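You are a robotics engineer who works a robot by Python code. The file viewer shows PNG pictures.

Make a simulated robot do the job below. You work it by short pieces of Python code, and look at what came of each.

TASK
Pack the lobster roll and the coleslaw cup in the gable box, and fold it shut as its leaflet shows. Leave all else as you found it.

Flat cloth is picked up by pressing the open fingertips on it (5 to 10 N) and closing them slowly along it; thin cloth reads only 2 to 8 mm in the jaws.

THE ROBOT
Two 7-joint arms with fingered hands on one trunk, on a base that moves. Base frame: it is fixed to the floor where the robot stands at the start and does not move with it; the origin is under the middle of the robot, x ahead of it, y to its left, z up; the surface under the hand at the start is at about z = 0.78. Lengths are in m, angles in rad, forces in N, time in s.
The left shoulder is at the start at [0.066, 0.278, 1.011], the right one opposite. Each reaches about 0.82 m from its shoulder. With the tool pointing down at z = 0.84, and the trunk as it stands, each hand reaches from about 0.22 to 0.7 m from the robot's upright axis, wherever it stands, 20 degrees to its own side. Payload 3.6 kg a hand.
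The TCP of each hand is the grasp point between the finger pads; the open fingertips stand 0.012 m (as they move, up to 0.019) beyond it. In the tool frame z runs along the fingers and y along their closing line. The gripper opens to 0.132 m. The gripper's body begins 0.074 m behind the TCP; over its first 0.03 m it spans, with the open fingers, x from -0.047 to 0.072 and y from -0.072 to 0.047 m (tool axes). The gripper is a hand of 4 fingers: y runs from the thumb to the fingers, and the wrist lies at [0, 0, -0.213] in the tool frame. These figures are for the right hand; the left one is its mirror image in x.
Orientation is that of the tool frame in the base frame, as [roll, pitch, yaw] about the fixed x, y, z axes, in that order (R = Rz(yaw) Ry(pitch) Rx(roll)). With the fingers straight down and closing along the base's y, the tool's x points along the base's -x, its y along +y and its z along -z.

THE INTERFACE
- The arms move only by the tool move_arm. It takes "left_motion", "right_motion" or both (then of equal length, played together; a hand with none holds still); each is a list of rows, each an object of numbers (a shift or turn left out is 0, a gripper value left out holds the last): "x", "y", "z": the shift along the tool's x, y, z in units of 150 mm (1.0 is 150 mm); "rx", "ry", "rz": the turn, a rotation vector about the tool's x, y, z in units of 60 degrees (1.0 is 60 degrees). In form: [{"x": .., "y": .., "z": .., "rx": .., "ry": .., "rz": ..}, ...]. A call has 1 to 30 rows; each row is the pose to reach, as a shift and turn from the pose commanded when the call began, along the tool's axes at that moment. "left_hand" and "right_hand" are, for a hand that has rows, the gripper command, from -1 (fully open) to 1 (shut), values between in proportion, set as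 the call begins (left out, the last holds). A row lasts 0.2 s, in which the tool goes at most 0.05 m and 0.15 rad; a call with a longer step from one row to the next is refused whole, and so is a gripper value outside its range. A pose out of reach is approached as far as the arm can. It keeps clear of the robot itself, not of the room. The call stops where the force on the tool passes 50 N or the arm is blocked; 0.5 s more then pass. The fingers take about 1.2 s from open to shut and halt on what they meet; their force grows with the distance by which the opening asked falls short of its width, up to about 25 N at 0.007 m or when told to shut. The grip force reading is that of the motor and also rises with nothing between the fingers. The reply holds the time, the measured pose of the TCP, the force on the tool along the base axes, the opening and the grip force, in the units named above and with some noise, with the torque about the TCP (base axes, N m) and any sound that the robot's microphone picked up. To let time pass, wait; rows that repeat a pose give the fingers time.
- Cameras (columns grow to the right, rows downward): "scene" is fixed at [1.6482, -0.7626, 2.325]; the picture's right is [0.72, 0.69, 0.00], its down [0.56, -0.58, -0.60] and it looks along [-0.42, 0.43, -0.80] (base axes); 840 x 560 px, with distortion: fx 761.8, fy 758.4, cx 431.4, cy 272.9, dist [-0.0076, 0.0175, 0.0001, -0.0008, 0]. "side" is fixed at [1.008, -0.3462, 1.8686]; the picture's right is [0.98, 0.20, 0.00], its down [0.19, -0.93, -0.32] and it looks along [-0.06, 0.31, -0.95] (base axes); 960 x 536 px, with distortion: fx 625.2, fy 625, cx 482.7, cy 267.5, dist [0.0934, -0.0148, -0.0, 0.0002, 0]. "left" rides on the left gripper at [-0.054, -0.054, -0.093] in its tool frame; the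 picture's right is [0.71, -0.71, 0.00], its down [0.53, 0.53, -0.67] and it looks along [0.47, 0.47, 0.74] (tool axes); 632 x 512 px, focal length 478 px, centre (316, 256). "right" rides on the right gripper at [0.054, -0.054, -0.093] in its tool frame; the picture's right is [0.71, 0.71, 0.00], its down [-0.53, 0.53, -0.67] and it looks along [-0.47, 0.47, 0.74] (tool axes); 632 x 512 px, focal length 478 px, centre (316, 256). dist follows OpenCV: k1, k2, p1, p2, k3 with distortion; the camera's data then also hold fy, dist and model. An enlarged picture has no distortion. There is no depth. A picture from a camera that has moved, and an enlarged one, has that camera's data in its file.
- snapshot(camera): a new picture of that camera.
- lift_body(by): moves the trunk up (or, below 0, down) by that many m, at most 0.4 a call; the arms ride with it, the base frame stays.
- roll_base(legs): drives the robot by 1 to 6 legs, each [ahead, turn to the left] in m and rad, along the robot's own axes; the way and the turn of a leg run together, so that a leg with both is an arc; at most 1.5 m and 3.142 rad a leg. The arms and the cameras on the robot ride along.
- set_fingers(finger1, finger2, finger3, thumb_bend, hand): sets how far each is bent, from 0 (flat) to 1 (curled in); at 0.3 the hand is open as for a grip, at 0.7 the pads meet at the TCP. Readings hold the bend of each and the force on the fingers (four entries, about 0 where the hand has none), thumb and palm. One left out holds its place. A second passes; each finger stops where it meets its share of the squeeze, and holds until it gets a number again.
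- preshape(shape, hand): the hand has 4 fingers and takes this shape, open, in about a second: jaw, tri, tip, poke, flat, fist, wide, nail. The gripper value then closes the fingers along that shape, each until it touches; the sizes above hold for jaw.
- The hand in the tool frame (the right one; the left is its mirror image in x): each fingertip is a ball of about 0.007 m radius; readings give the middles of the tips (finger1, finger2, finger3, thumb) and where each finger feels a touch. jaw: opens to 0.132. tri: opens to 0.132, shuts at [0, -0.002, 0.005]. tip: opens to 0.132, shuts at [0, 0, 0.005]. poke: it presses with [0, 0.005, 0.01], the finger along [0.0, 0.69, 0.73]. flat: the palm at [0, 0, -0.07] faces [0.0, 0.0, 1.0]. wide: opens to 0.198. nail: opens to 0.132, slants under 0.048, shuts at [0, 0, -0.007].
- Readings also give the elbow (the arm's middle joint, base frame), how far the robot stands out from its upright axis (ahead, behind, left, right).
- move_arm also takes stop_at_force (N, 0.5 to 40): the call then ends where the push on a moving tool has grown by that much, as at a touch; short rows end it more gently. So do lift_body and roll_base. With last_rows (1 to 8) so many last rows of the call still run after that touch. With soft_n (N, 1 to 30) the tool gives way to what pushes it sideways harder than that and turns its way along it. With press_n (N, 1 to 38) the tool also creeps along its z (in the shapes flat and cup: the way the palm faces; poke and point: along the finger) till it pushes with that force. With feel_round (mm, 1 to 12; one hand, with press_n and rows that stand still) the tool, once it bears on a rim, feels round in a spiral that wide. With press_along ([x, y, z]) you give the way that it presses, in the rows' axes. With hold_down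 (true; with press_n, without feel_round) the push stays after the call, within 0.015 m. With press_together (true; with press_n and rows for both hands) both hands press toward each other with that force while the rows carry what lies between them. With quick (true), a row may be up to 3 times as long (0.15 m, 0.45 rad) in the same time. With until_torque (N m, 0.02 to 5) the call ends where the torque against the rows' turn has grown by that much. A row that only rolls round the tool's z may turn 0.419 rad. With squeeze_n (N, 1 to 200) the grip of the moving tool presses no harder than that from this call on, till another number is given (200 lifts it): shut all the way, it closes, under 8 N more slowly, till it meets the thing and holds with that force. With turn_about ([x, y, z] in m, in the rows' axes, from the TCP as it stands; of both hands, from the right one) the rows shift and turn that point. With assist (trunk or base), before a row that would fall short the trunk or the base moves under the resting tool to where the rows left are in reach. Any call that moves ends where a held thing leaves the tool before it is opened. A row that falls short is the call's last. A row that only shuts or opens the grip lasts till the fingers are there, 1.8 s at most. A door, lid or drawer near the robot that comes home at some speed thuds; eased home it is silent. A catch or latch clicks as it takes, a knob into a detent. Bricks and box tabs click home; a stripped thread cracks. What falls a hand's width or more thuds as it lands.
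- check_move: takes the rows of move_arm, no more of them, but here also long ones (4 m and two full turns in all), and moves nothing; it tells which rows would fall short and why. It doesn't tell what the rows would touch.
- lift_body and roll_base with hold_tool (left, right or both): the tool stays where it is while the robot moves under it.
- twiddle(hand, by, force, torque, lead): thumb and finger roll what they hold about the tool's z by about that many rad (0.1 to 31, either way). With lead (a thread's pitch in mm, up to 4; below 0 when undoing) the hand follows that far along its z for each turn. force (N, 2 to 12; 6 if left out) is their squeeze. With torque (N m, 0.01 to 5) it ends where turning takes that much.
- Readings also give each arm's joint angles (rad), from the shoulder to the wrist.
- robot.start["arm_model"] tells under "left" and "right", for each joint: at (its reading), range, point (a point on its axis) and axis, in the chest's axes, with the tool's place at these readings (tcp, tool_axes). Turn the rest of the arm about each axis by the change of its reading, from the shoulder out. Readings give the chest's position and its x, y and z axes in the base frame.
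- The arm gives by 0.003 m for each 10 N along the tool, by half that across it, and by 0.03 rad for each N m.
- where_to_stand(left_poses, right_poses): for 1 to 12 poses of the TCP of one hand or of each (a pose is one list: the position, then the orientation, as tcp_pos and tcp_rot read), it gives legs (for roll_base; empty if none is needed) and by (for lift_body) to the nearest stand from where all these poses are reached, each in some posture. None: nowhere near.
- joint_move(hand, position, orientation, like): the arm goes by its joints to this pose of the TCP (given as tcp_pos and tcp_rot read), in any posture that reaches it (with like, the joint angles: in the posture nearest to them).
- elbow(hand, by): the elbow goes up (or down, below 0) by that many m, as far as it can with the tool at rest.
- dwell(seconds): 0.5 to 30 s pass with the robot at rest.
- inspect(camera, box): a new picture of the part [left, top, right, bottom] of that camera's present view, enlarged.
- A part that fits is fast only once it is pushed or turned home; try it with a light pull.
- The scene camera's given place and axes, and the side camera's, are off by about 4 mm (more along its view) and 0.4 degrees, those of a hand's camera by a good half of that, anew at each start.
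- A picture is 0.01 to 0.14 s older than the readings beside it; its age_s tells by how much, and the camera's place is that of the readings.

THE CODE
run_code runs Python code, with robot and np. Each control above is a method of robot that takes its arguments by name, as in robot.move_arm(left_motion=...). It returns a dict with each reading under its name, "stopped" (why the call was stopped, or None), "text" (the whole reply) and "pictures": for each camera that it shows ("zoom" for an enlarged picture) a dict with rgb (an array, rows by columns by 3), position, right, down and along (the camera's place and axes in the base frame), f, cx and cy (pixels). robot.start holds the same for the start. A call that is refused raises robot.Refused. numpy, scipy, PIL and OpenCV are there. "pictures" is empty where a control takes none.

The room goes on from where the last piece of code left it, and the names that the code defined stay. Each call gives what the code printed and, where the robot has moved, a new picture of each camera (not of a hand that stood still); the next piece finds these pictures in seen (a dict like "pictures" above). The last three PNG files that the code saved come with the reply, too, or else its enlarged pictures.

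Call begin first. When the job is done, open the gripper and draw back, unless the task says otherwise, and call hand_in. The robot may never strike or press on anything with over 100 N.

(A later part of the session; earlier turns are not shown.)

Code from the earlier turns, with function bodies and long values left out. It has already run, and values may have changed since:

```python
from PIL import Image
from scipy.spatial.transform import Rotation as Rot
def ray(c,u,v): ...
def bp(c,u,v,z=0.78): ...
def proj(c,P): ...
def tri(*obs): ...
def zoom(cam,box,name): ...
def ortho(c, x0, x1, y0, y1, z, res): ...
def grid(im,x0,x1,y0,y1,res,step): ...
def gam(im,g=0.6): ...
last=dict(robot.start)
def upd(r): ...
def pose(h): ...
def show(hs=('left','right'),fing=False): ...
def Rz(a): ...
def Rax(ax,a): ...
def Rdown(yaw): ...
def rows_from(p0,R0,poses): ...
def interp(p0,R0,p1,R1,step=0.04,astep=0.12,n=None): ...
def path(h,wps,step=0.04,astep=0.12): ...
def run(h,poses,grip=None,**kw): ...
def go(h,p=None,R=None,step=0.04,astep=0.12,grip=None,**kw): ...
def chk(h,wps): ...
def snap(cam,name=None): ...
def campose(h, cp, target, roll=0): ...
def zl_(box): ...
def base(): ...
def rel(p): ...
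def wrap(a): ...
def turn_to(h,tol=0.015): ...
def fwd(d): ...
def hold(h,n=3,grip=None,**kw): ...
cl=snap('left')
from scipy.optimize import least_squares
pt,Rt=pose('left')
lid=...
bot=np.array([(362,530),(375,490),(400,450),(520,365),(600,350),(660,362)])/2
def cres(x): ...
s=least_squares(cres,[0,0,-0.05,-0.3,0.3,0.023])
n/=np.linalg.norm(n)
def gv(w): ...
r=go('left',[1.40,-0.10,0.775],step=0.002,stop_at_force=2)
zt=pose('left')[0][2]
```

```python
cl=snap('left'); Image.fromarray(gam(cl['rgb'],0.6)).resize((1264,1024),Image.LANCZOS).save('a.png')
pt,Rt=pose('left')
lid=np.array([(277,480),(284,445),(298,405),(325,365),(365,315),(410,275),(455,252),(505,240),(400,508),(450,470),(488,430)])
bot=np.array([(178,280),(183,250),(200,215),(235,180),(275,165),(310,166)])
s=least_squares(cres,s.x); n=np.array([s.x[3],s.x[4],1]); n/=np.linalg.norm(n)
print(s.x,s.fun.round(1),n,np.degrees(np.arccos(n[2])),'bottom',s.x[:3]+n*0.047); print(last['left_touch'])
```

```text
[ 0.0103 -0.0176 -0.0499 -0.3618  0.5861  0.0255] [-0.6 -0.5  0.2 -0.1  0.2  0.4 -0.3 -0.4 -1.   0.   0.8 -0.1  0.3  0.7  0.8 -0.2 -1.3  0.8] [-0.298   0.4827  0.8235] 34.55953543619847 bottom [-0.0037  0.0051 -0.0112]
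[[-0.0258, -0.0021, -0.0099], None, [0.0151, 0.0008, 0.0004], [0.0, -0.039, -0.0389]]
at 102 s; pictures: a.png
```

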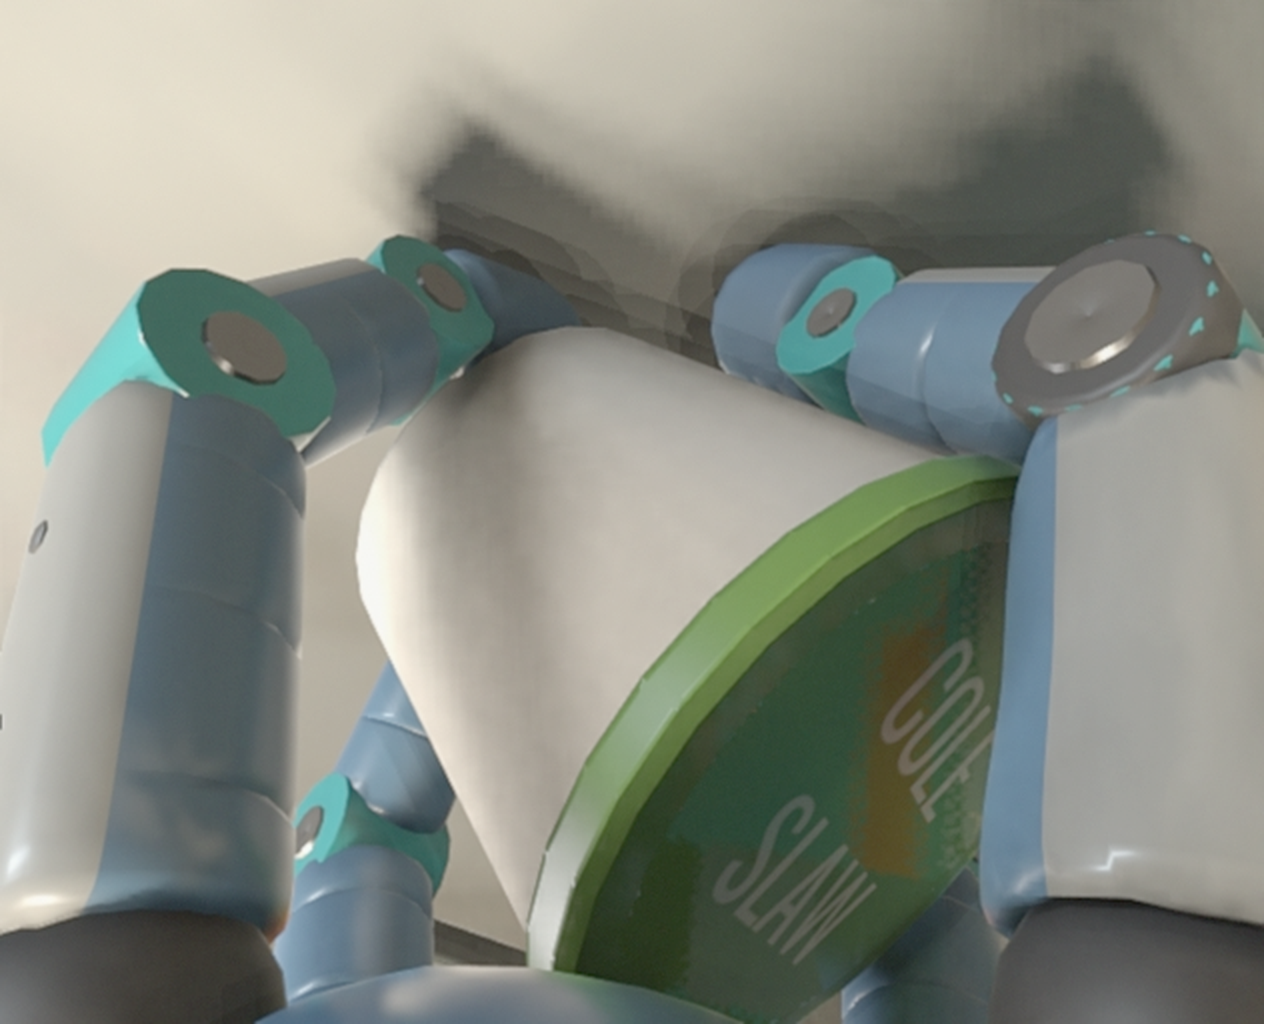

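```python
def Rfix(n,frac):
    nw=Rdown(np.pi)@n; ax=np.cross(nw,[0,0,-1]); ang=np.arccos(-nw[2])
    return Rax(ax,ang*frac)@Rdown(np.pi)
go('left',[1.40,-0.10,0.805],step=0.005)
Rc=Rfix(n,0.62)
go('left',[1.40,-0.10,0.806],Rc,astep=0.04); show('left',True); print(last.get('left_touch'))
cl=snap('left'); Image.fromarray(gam(cl['rgb'],0.6)).resize((1264,1024),Image.LANCZOS).save('a.png')
```

```text
t 105.7 stopped None base [1.8991, -0.0076, 3.127] chest [1.8848, -0.0082, 1.0754]
  left p [1.3999, -0.1011, 0.8084] rot [-2.82, -0.19, -0.035] F [-0.8, 0.6, -1.3] w 0.0373 gf 0.1 elb [1.5505, -0.3816, 1.0289]
    bend [0.65, 0.66, 0.64, 0.59] ff [1.6, 0.1, 1.7, 0.0, 0.5, 0.0] tips [[-0.0173, -0.0002, 0.0019], [-0.0004, 0.0162, 0.0017], [0.0191, 0.0001, 0.0021], [-0.001, -0.0216, 0.003]] q [1.3, 0.658, -1.178, 1.367, -1.41, 1.379, -0.661]
[[-0.0282, -0.0005, -0.0115], None, [0.0139, 0.0003, -0.0013], [-0.0005, -0.0406, -0.0387]]
at 106 s; pictures: scene, left, side, a.png
```

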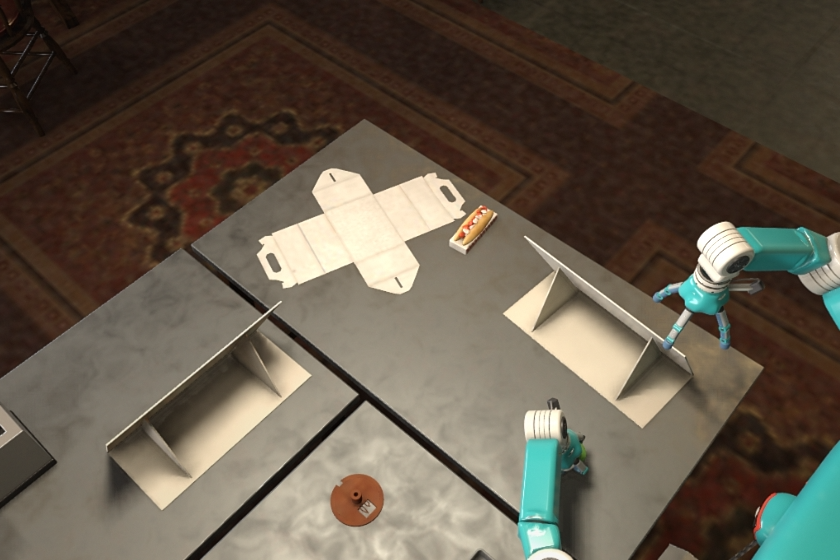

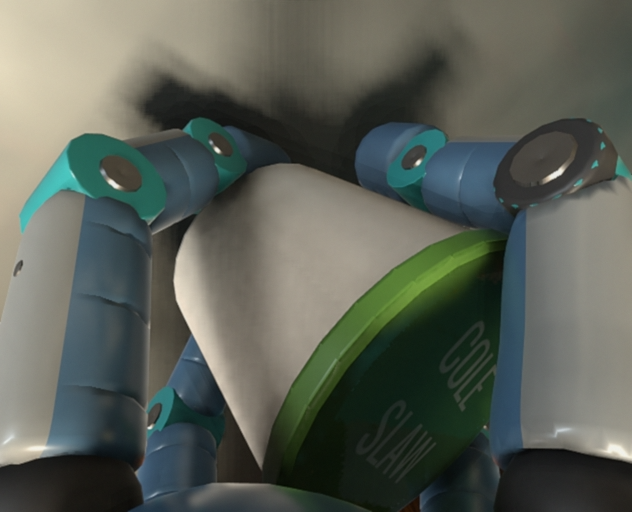

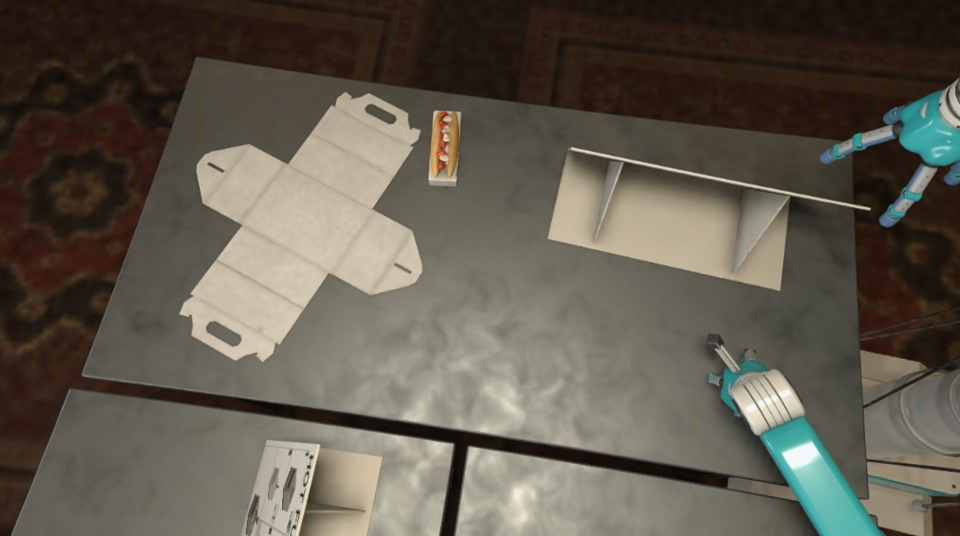

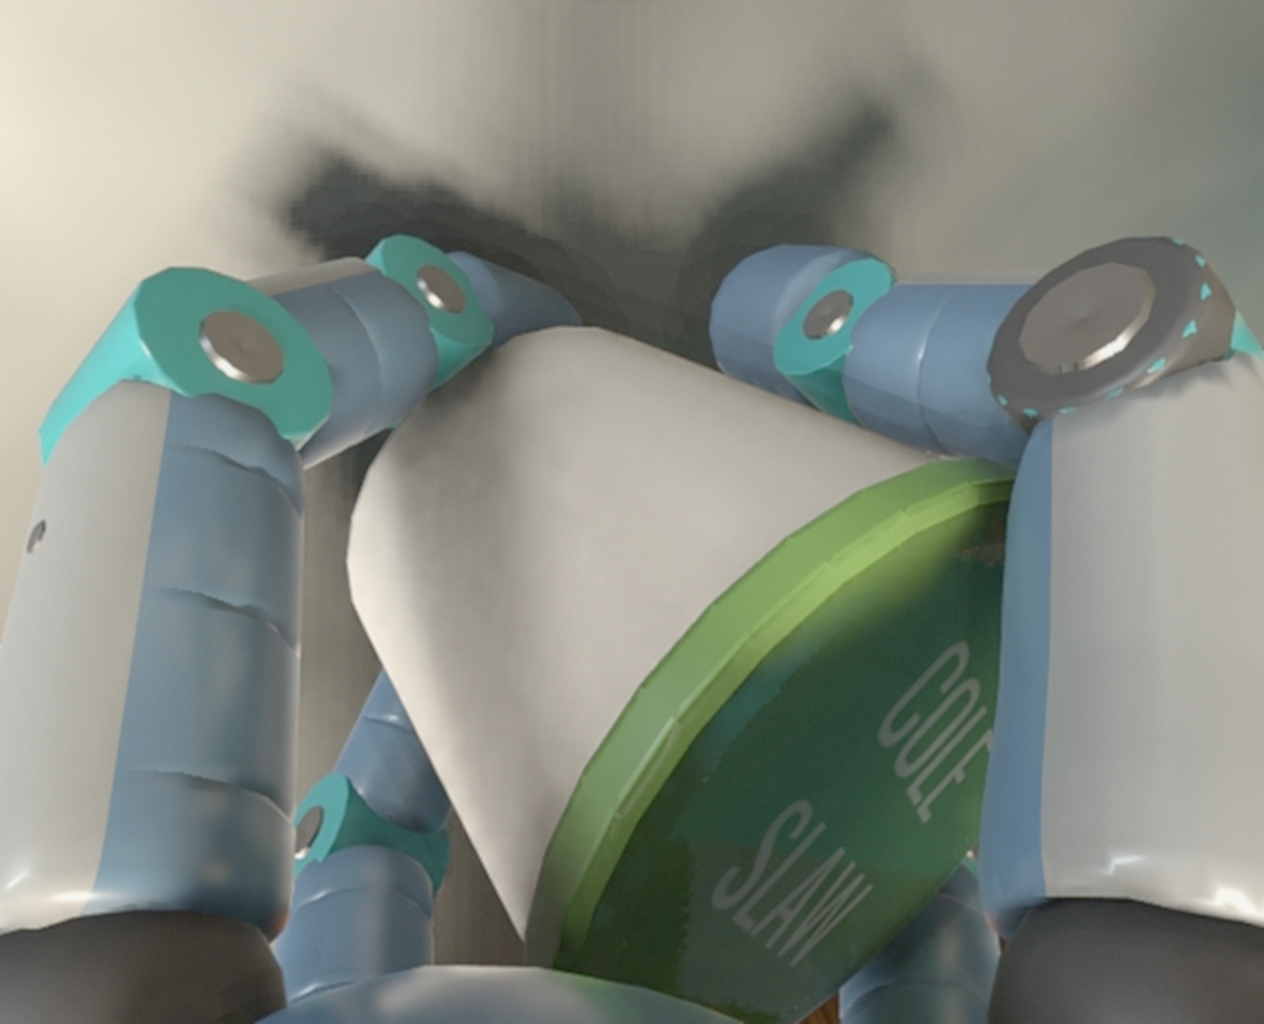

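```python
Rc=Rfix(n,0.72)
go('left',[1.40,-0.10,0.804],Rc,astep=0.04)
hold('left',3,grip=gv(0.042)); show('left',True); print(last.get('left_touch'))
```

```text
t 107.5 stopped None base [1.8991, -0.0076, 3.127] chest [1.8847, -0.0083, 1.0754]
  left p [1.3999, -0.099, 0.8042] rot [-2.764, -0.222, -0.036] F [0.4, -1.1, -1.5] w 0.0408 gf 0.1 elb [1.5532, -0.388, 1.0211]
    bend [0.64, 0.65, 0.63, 0.58] ff [0.5, 0.6, 0.1, 0.1, 0.3, 0.0] tips [[-0.0187, 0.0, 0.0018], [0.0001, 0.0182, 0.0013], [0.0214, 0.0002, 0.0034], [0.0001, -0.0226, 0.0031]] q [1.271, 0.653, -1.155, 1.335, -1.374, 1.368, -0.7]
[[-0.0292, 0.0009, -0.0123], [0.0012, 0.0291, -0.0131], None, [0.0002, -0.0326, -0.0226]]
at 108 s; pictures: scene, left, side
```

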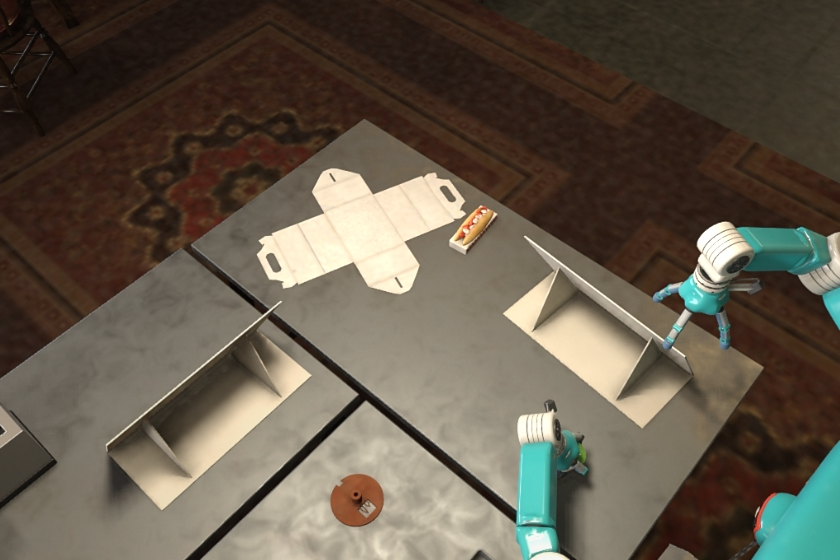

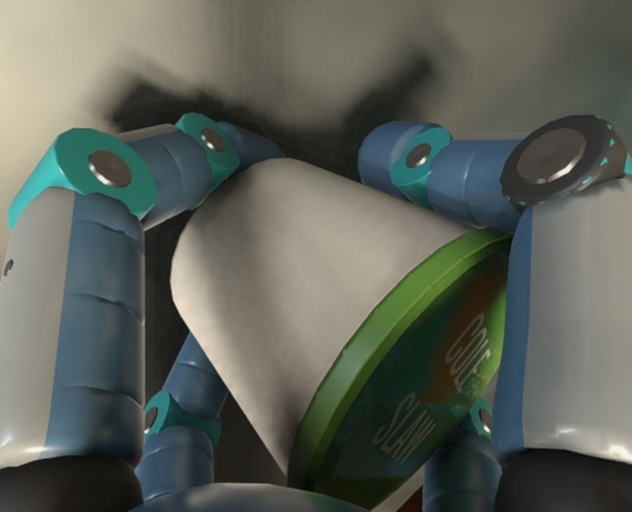

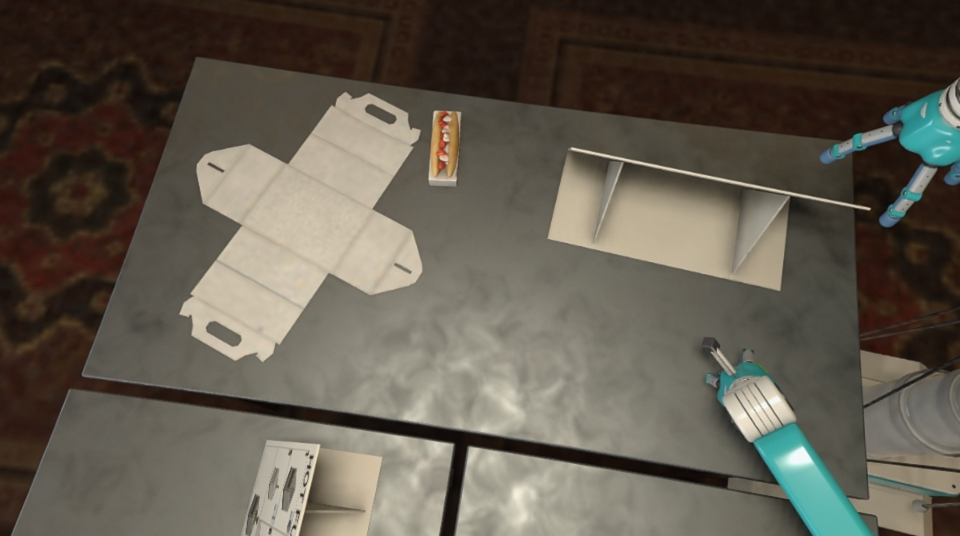

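```python
cl=seen['left']
pt,Rt=pose('left')
lid=np.array([(300,485),(308,445),(325,405),(352,360),(392,312),(432,272),(470,247),(508,236),(378,505),(420,468),(480,397),(500,365)])
bot=np.array([(171,282),(176,250),(195,210),(228,177),(265,160),(298,160)])
s=least_squares(cres,s.x); n=np.array([s.x[3],s.x[4],1]); n/=np.linalg.norm(n)
print(s.x,s.fun.round(1),n,np.degrees(np.arccos(n[2])),'bottom',s.x[:3]+n*0.047)
nw=Rt@n; print('world axis',nw,np.degrees(np.arccos(-nw[2])),'bottom',pt+Rt@(s.x[:3]+n*0.047),'top',pt+Rt@s.x[:3])
print([pt+Rt@np.array(t) for t in last['left_fingertips']])
print([None if t is None else pt+Rt@np.array(t) for t in last['left_touch']])
```

```text
[ 0.0102 -0.0184 -0.048  -0.533   0.6495  0.0248] [-0.9 -0.3  0.1  0.4  0.   0.2 -0.3 -0.6  0.1 -0.4  0.3  0.1 -0.3  0.1  0.6  0.6  0.1 -0.9  0.5] [-0.4081  0.4973  0.7656] 40.037024687310584 bottom [-0.009  0.005 -0.012]
world axis [-0.2074 -0.1726 -0.9629] 15.652386665817202 bottom [ 1.3887 -0.1076  0.8113] top [ 1.3985 -0.0995  0.8566]
[array([ 1.3821, -0.0977,  0.7985]), array([ 1.4011, -0.1155,  0.7965]), array([ 1.4215, -0.0987,  0.8058]), array([ 1.3996, -0.0768,  0.8095])]
[array([ 1.3688, -0.1033,  0.8086]), array([ 1.3996, -0.1309,  0.8059]), None, array([ 1.3936, -0.0768,  0.8365])]
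at 108 s; pictures: none, as the robot has not moved
```

```python
r=upd(robot.set_fingers(finger1=0.60,finger2=0.61,hand='left')); show('left',True); print(last.get('left_touch'))
```

```text
t 108.8 stopped None base [1.8991, -0.0076, 3.127] chest [1.8847, -0.0083, 1.0754]
  left p [1.3999, -0.099, 0.8042] rot [-2.764, -0.222, -0.036] F [-0.1, 0.2, -0.3] w 0.0205 gf 0.6 elb [1.5532, -0.388, 1.0211]
    bend [0.59, 0.6, 0.62, 0.58] ff [0.0, 0.7, 0.3, 0.0, 0.4, 0.0] tips [[-0.0279, -0.0002, 0.0019], [-0.0004, 0.0264, 0.0024], [0.0214, 0.0002, 0.0034], [0.0001, -0.0226, 0.0031]] q [1.271, 0.653, -1.155, 1.335, -1.374, 1.368, -0.7]
[None, [0.0023, 0.0292, -0.0068], None, [0.0023, -0.034, -0.0253]]
at 109 s; pictures: scene, left, side
```

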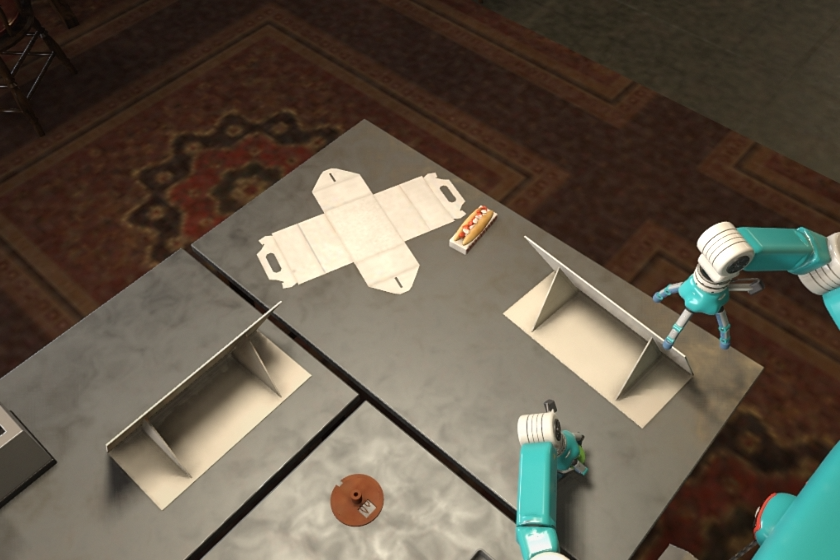

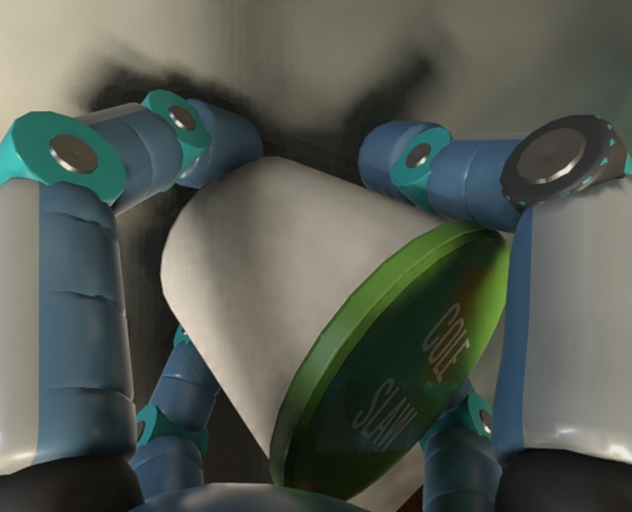

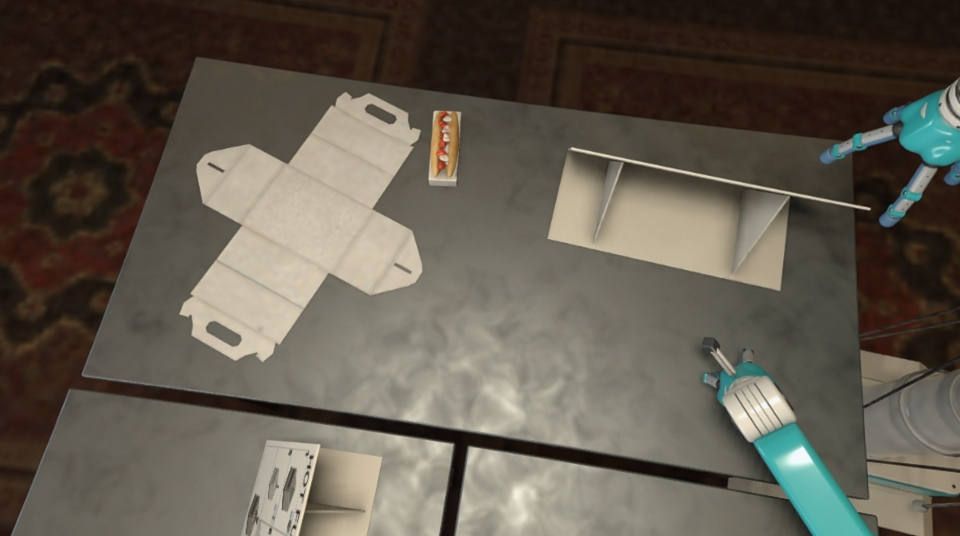

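```python
r=upd(robot.set_fingers(finger1=0.57,finger2=0.565,hand='left')); show('left',True); print(last.get('left_touch'))
```

```text
t 110.0 stopped None base [1.8991, -0.0076, 3.127] chest [1.8847, -0.0083, 1.0754]
  left p [1.3999, -0.099, 0.8041] rot [-2.764, -0.222, -0.036] F [-0.4, 0.0, -0.2] w 0.0234 gf 1.2 elb [1.5532, -0.388, 1.0211]
    bend [0.56, 0.54, 0.62, 0.58] ff [0.4, 1.0, 0.1, 0.0, 0.5, 0.0] tips [[-0.03, 0.0002, 0.0054], [0.0006, 0.034, 0.0021], [0.0214, 0.0002, 0.0034], [0.0001, -0.0226, 0.0031]] q [1.271, 0.653, -1.155, 1.335, -1.374, 1.368, -0.7]
[[-0.041, -0.0011, -0.0264], [-0.0021, 0.0379, -0.0093], None, [-0.001, -0.0278, -0.018]]
at 110 s; pictures: scene, side
```

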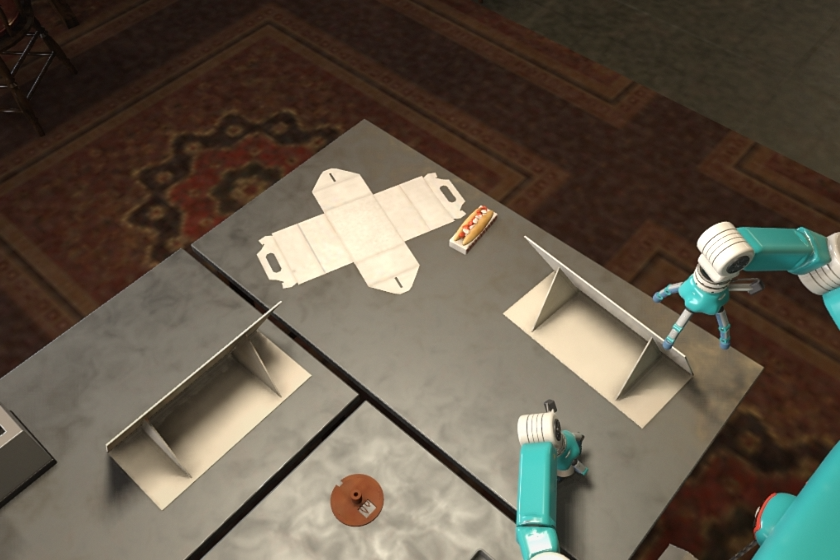

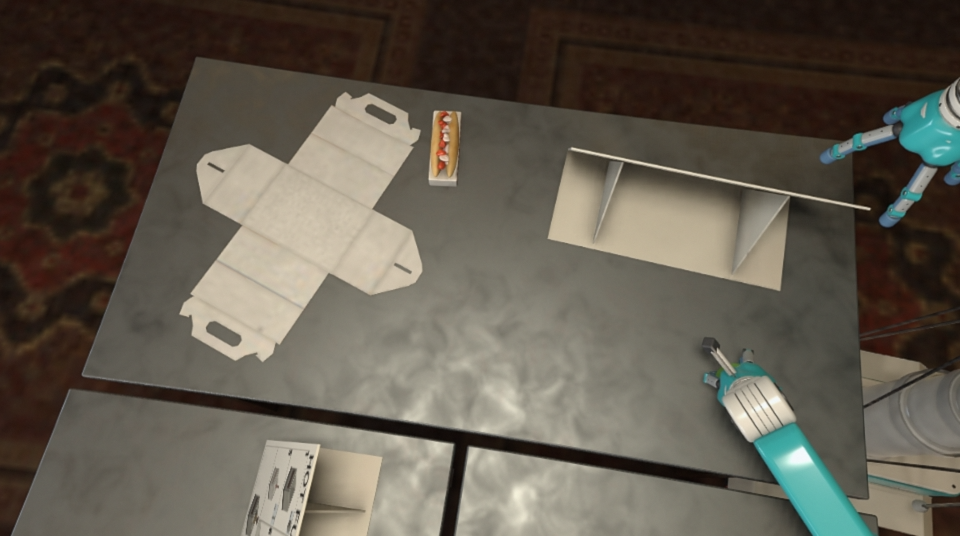

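```python
cl=snap('left'); Image.fromarray(gam(cl['rgb'],0.6)).resize((1264,1024),Image.LANCZOS).save('a.png')
z=zoom('right',[380,110,560,260],'b.png'); Image.fromarray(gam(z['rgb'][::-1,::-1],0.5)).save('b.png')
```

```text
at 110 s; pictures: a.png, b.png
```

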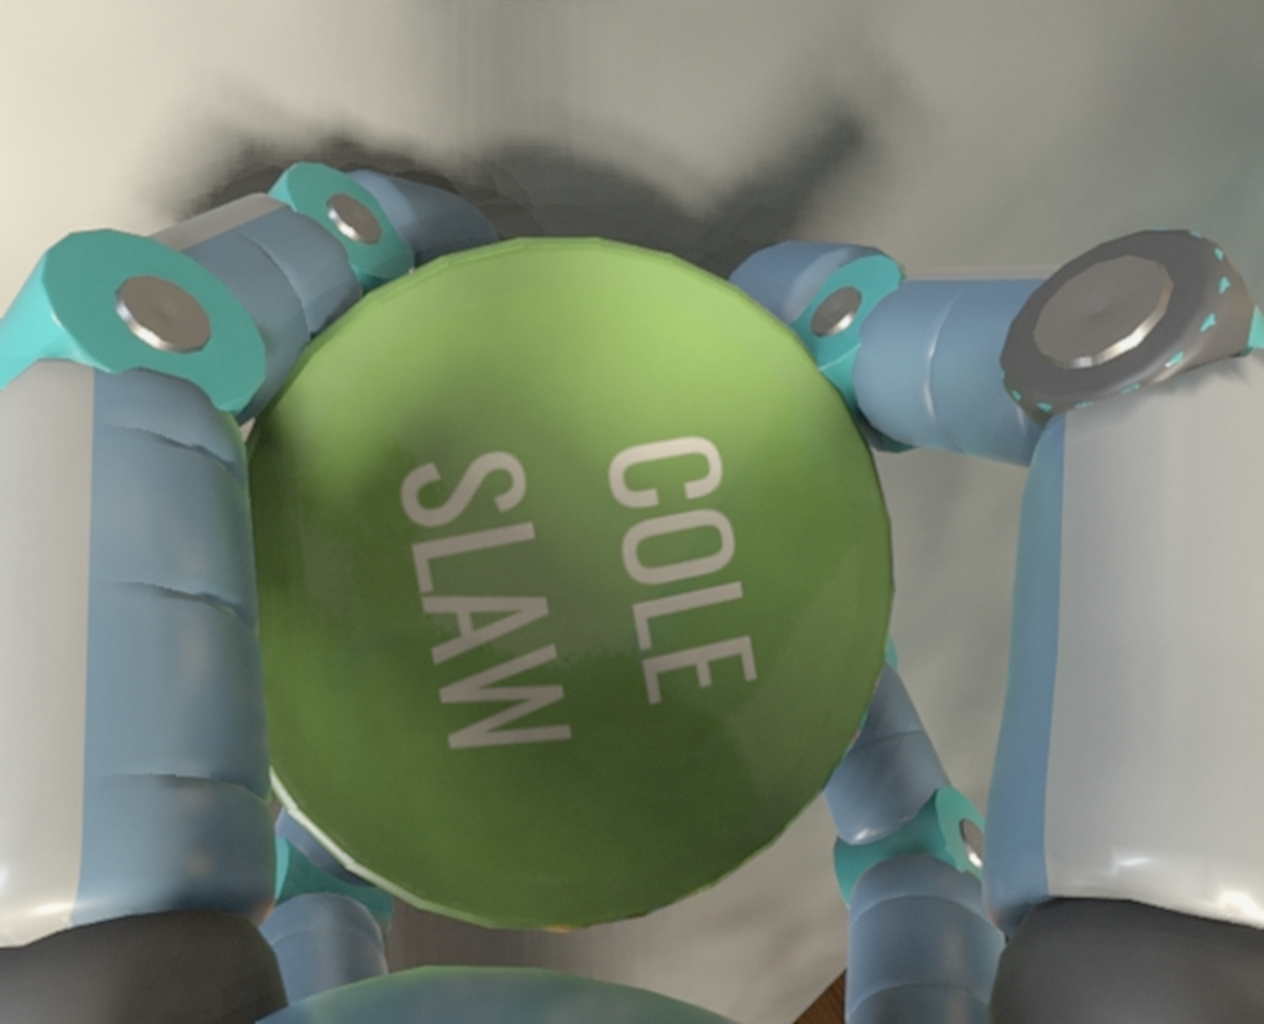

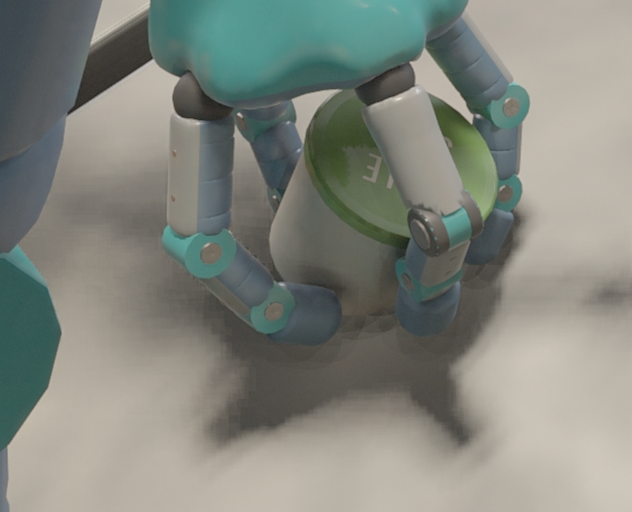

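```python
pt,Rt=pose('left')
lid=np.array([(560,240),(660,256),(735,288),(820,372),(875,470),(892,590),(866,715),(825,790),(715,885),(640,915),(560,928),(430,905),(345,862),(275,775),(255,450),(305,352),(420,270)])/2
W,H=632,512
lid2=np.array([(W-1-u,H-1-v) for u,v in [(307,135),(318,108),(345,90),(315,165),(345,205),(385,228),(470,122),(497,165),(492,200)]])
def cres2(x):
    c=x[:3]; n=np.array([x[3],x[4],-1]); n/=np.linalg.norm(n); out=[]
    for cam,pts_,wt in ((cl,lid,1),(z,lid2+0,0.3)):
        for u,v in pts_:
            o,d=ray(cam,u,v)
            if cam is z: o=o+np.array([x[5],x[6],0])
            q=o+d*((c-o)@n)/(d@n); out.append((np.linalg.norm(q-c)-0.0295)*wt)
    return np.array(out+[x[5]*0.1,x[6]*0.1])*1000
for init in ([0.5,-0.2],[0,0],[0.3,0.3]):
    s2=least_squares(cres2,[1.385,-0.1,0.83]+init+[0,0]); nw=np.array([s2.x[3],s2.x[4],-1]); nw/=np.linalg.norm(nw)
    print(s2.x,round(s2.cost,2),nw,np.degrees(np.arccos(-nw[2])),'bottom',s2.x[:3]+nw*0.047)
print([pt+Rt@np.array(t) for t in last['left_fingertips']])
print([None if t is None else pt+Rt@np.array(t) for t in last['left_touch']])
```

```text
[ 1.3769 -0.1025  0.8372  0.597  -0.4079 -0.0025 -0.001 ] 0.91 [ 0.4838 -0.3306 -0.8103] 35.870463562863975 bottom [ 1.3997 -0.1181  0.7991]
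[ 1.3769 -0.1025  0.8372  0.597  -0.4079 -0.0025 -0.001 ] 0.91 [ 0.4838 -0.3306 -0.8103] 35.87046864003049 bottom [ 1.3997 -0.1181  0.7991]
[ 1.3769 -0.1025  0.8372  0.597  -0.4079 -0.0025 -0.001 ] 0.91 [ 0.4838 -0.3306 -0.8103] 35.87047406964813 bottom [ 1.3997 -0.1181  0.7991]
[array([ 1.3718, -0.0962,  0.7925]), array([ 1.4026, -0.1299,  0.7901]), array([ 1.4215, -0.0987,  0.8057]), array([ 1.3996, -0.0768,  0.8094])]
[array([ 1.3541, -0.1061,  0.8194]), array([ 1.3976, -0.1376,  0.7984]), None, array([ 1.3937, -0.0796,  0.8302])]
at 110 s; pictures: none, as the robot has not moved
```

```python
R1=Rot.from_euler('xyz',[-2.79,0.05,-0.03]).as_matrix()
go('left',[1.40,-0.101,0.804],R1,astep=0.03,stop_at_force=4); show('left',True); print(last.get('left_touch'))
c1=snap('left','a.png')
r=upd(robot.set_fingers(finger2=0.50,hand='left')); show('left',True); print(last.get('left_touch'))
cl=snap('left','b.png')
z=zoom('right',[380,110,560,260],'c.png'); Image.fromarray(gam(z['rgb'][::-1,::-1],0.5)).save('c.png')
```

```text
t 112.5 stopped None base [1.8991, -0.0076, 3.127] chest [1.8848, -0.0084, 1.0754]
  left p [1.4016, -0.1018, 0.8032] rot [-2.789, 0.051, -0.033] F [-1.0, 0.0, 0.5] w 0.0226 gf 1.8 elb [1.5618, -0.4188, 1.0269]
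    bend [0.56, 0.57, 0.62, 0.57] ff [0.5, 1.7, 0.6, 0.0, 0.7, 0.0] tips [[-0.0303, 0.0001, 0.0047], [0.0004, 0.0296, 0.0018], [0.0214, 0.0002, 0.0034], [0.0001, -0.0226, 0.0031]] q [1.248, 0.764, -1.192, 1.627, -1.628, 1.183, -0.541]
[None, [-0.0014, 0.0313, -0.0066], [0.0155, 0.0031, 0.0008], [-0.003, -0.031, -0.0182]]
t 113.8 stopped None base [1.8991, -0.0076, 3.127] chest [1.8848, -0.0083, 1.0754]
  left p [1.4016, -0.1017, 0.8033] rot [-2.788, 0.047, -0.033] F [-0.6, 0.4, -0.7] w 0.0229 gf 0.0 elb [1.5618, -0.4188, 1.0269]
    bend [0.56, 0.5, 0.62, 0.58] ff [0.2, 0.5, 0.1, 0.1, 0.0, 0.0] tips [[-0.0303, 0.0001, 0.0047], [-0.0007, 0.0394, 0.0028], [0.0214, 0.0002, 0.0034], [0.0001, -0.0226, 0.0031]] q [1.248, 0.764, -1.19, 1.627, -1.627, 1.183, -0.541]
[None, [-0.0011, 0.0412, -0.0082], None, None]
at 114 s; pictures: scene, left, side, a.png, b.png, c.png
```

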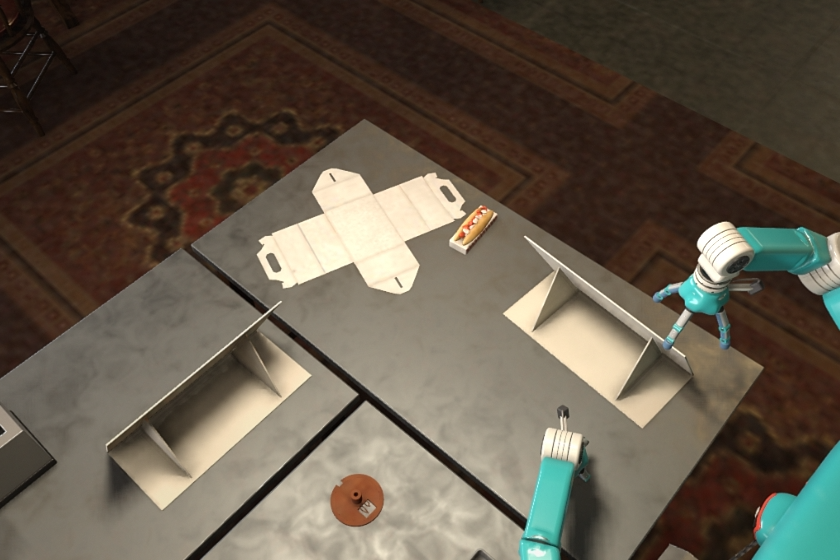

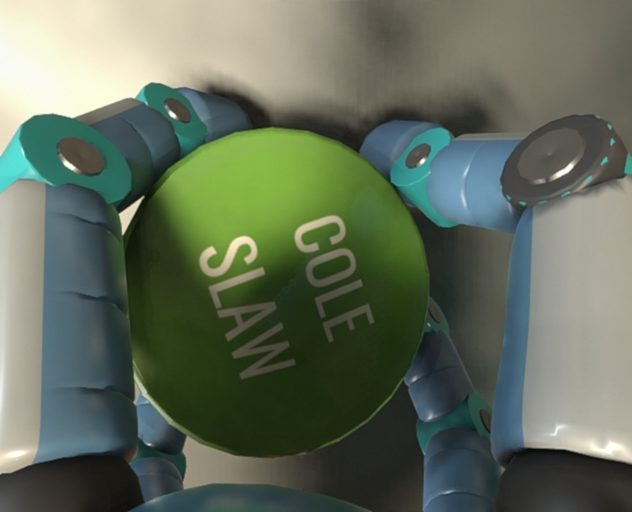

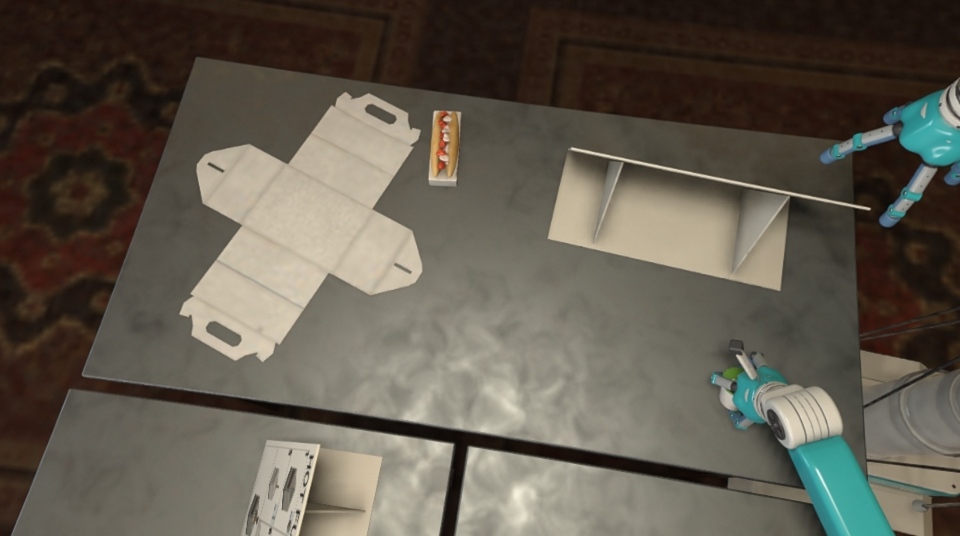

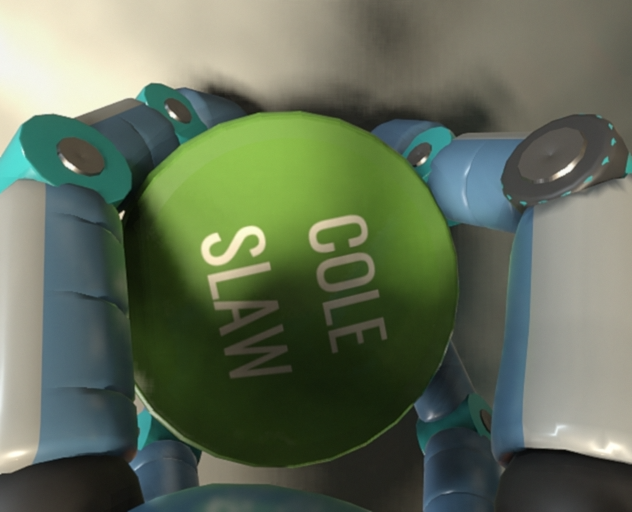

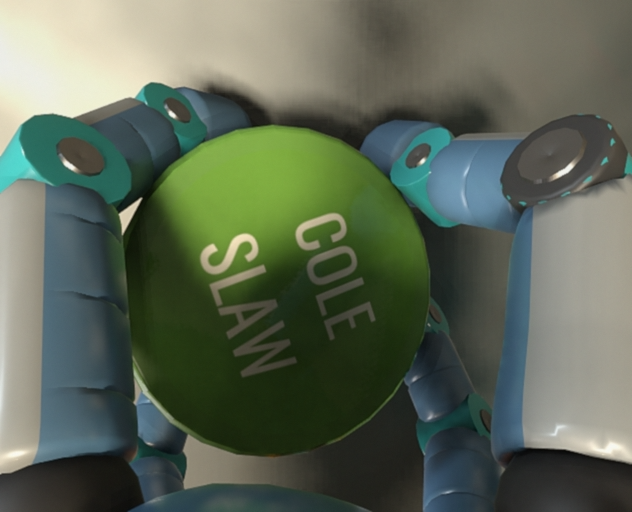

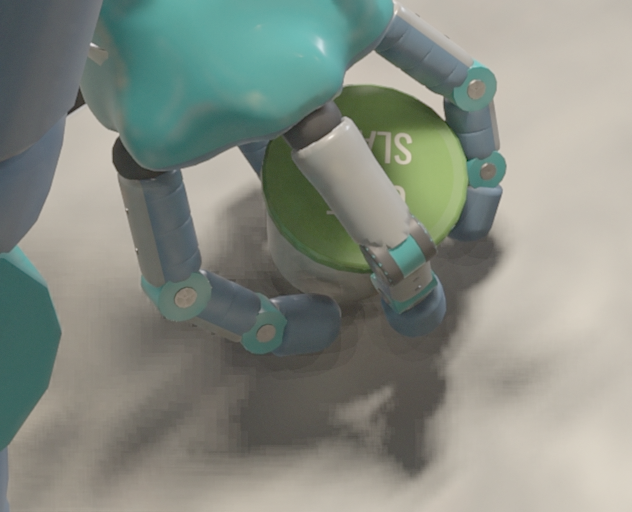

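```python
r=upd(robot.set_fingers(finger2=0.43,hand='left')); show('left',True); print(last.get('left_touch'))
cl=snap('left','b.png')
z=zoom('right',[380,110,560,260],'c.png'); Image.fromarray(gam(z['rgb'][::-1,::-1],0.5)).save('c.png')
```

```text
t 115.2 stopped None base [1.8991, -0.0076, 3.127] chest [1.8851, -0.0082, 1.0754]
  left p [1.4013, -0.102, 0.8059] rot [-2.792, 0.048, -0.033] F [0.4, -0.2, 2.3] w 0.0228 gf 2.0 elb [1.5635, -0.4195, 1.0298]
    bend [0.56, 0.48, 0.62, 0.58] ff [0.3, 3.7, 0.0, 0.0, 0.1, 0.0] tips [[-0.0303, 0.0001, 0.0047], [0.0005, 0.044, 0.0031], [0.0214, 0.0002, 0.0034], [0.0001, -0.0226, 0.0031]] q [1.251, 0.766, -1.19, 1.627, -1.627, 1.189, -0.541]
[None, [0.0027, 0.0437, 0.0082], None, None]
at 115 s; pictures: scene, side, b.png, c.png
```

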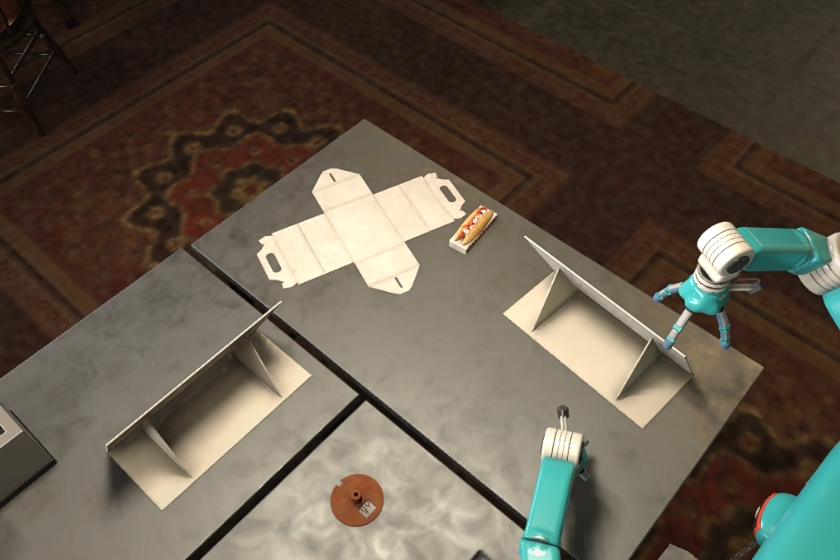

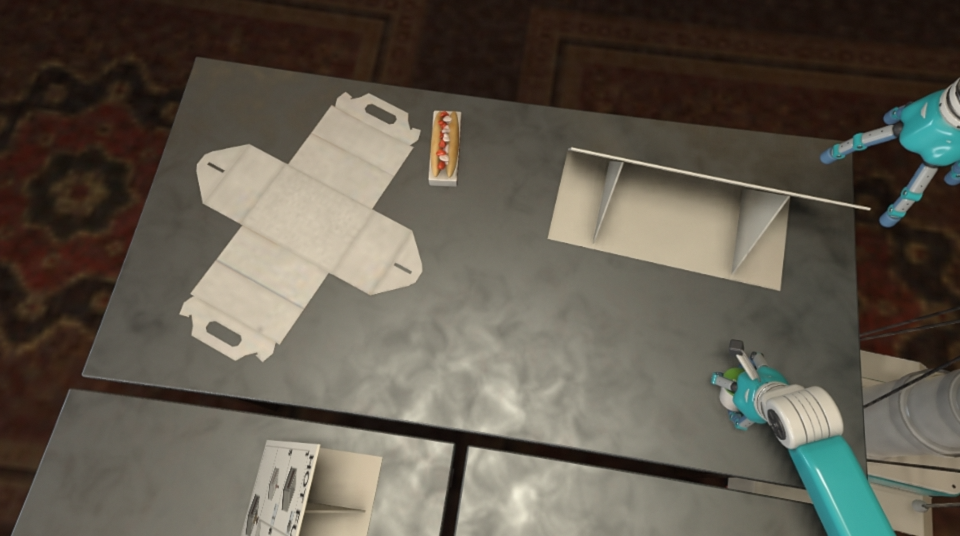

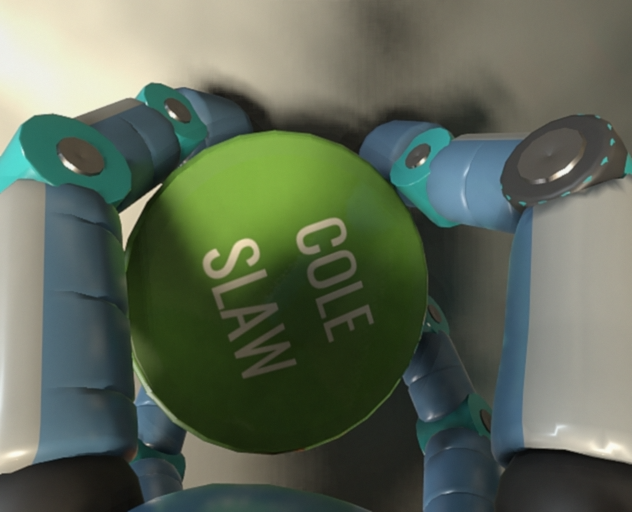

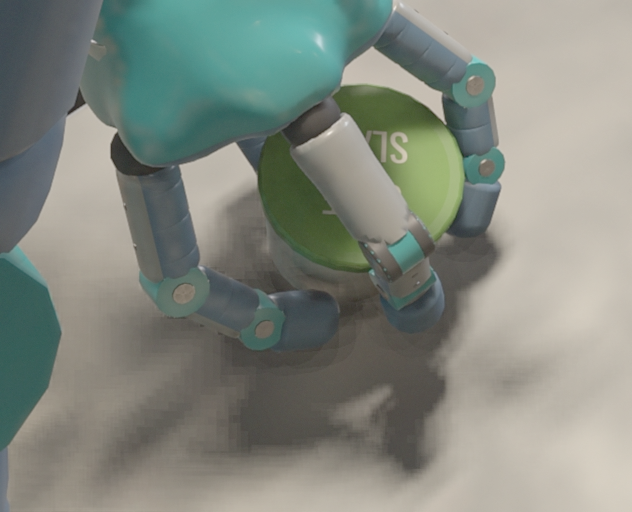

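```python
r=upd(robot.set_fingers(finger3=0.50,thumb_bend=0.48,hand='left'))
R1=Rot.from_euler('xyz',[-2.83,0.05,-0.03]).as_matrix()
go('left',[1.401,-0.114,0.8055],R1,step=0.003,astep=0.03); show('left',True); print(last.get('left_touch'))
z=zoom('right',[380,110,560,260],'c.png'); Image.fromarray(gam(z['rgb'][::-1,::-1],0.5)).save('c.png')
```

```text
t 118.0 stopped None base [1.8991, -0.0076, 3.127] chest [1.8851, -0.0082, 1.0754]
  left p [1.3989, -0.1123, 0.803] rot [-2.831, 0.051, -0.036] F [1.2, 1.3, 2.3] w 0.0368 gf 1.2 elb [1.5655, -0.4222, 1.0268]
    bend [0.56, 0.48, 0.5, 0.48] ff [0.1, 2.6, 0.0, 0.0, 0.0, 0.1] tips [[-0.0303, 0.0001, 0.0047], [0.0004, 0.0448, 0.0011], [0.0388, 0.0004, 0.0051], [0.0, -0.0433, 0.0047]] q [1.26, 0.78, -1.204, 1.63, -1.637, 1.21, -0.539]
[None, [0.0035, 0.0443, 0.0088], None, None]
at 118 s; pictures: scene, left, side, c.png
```

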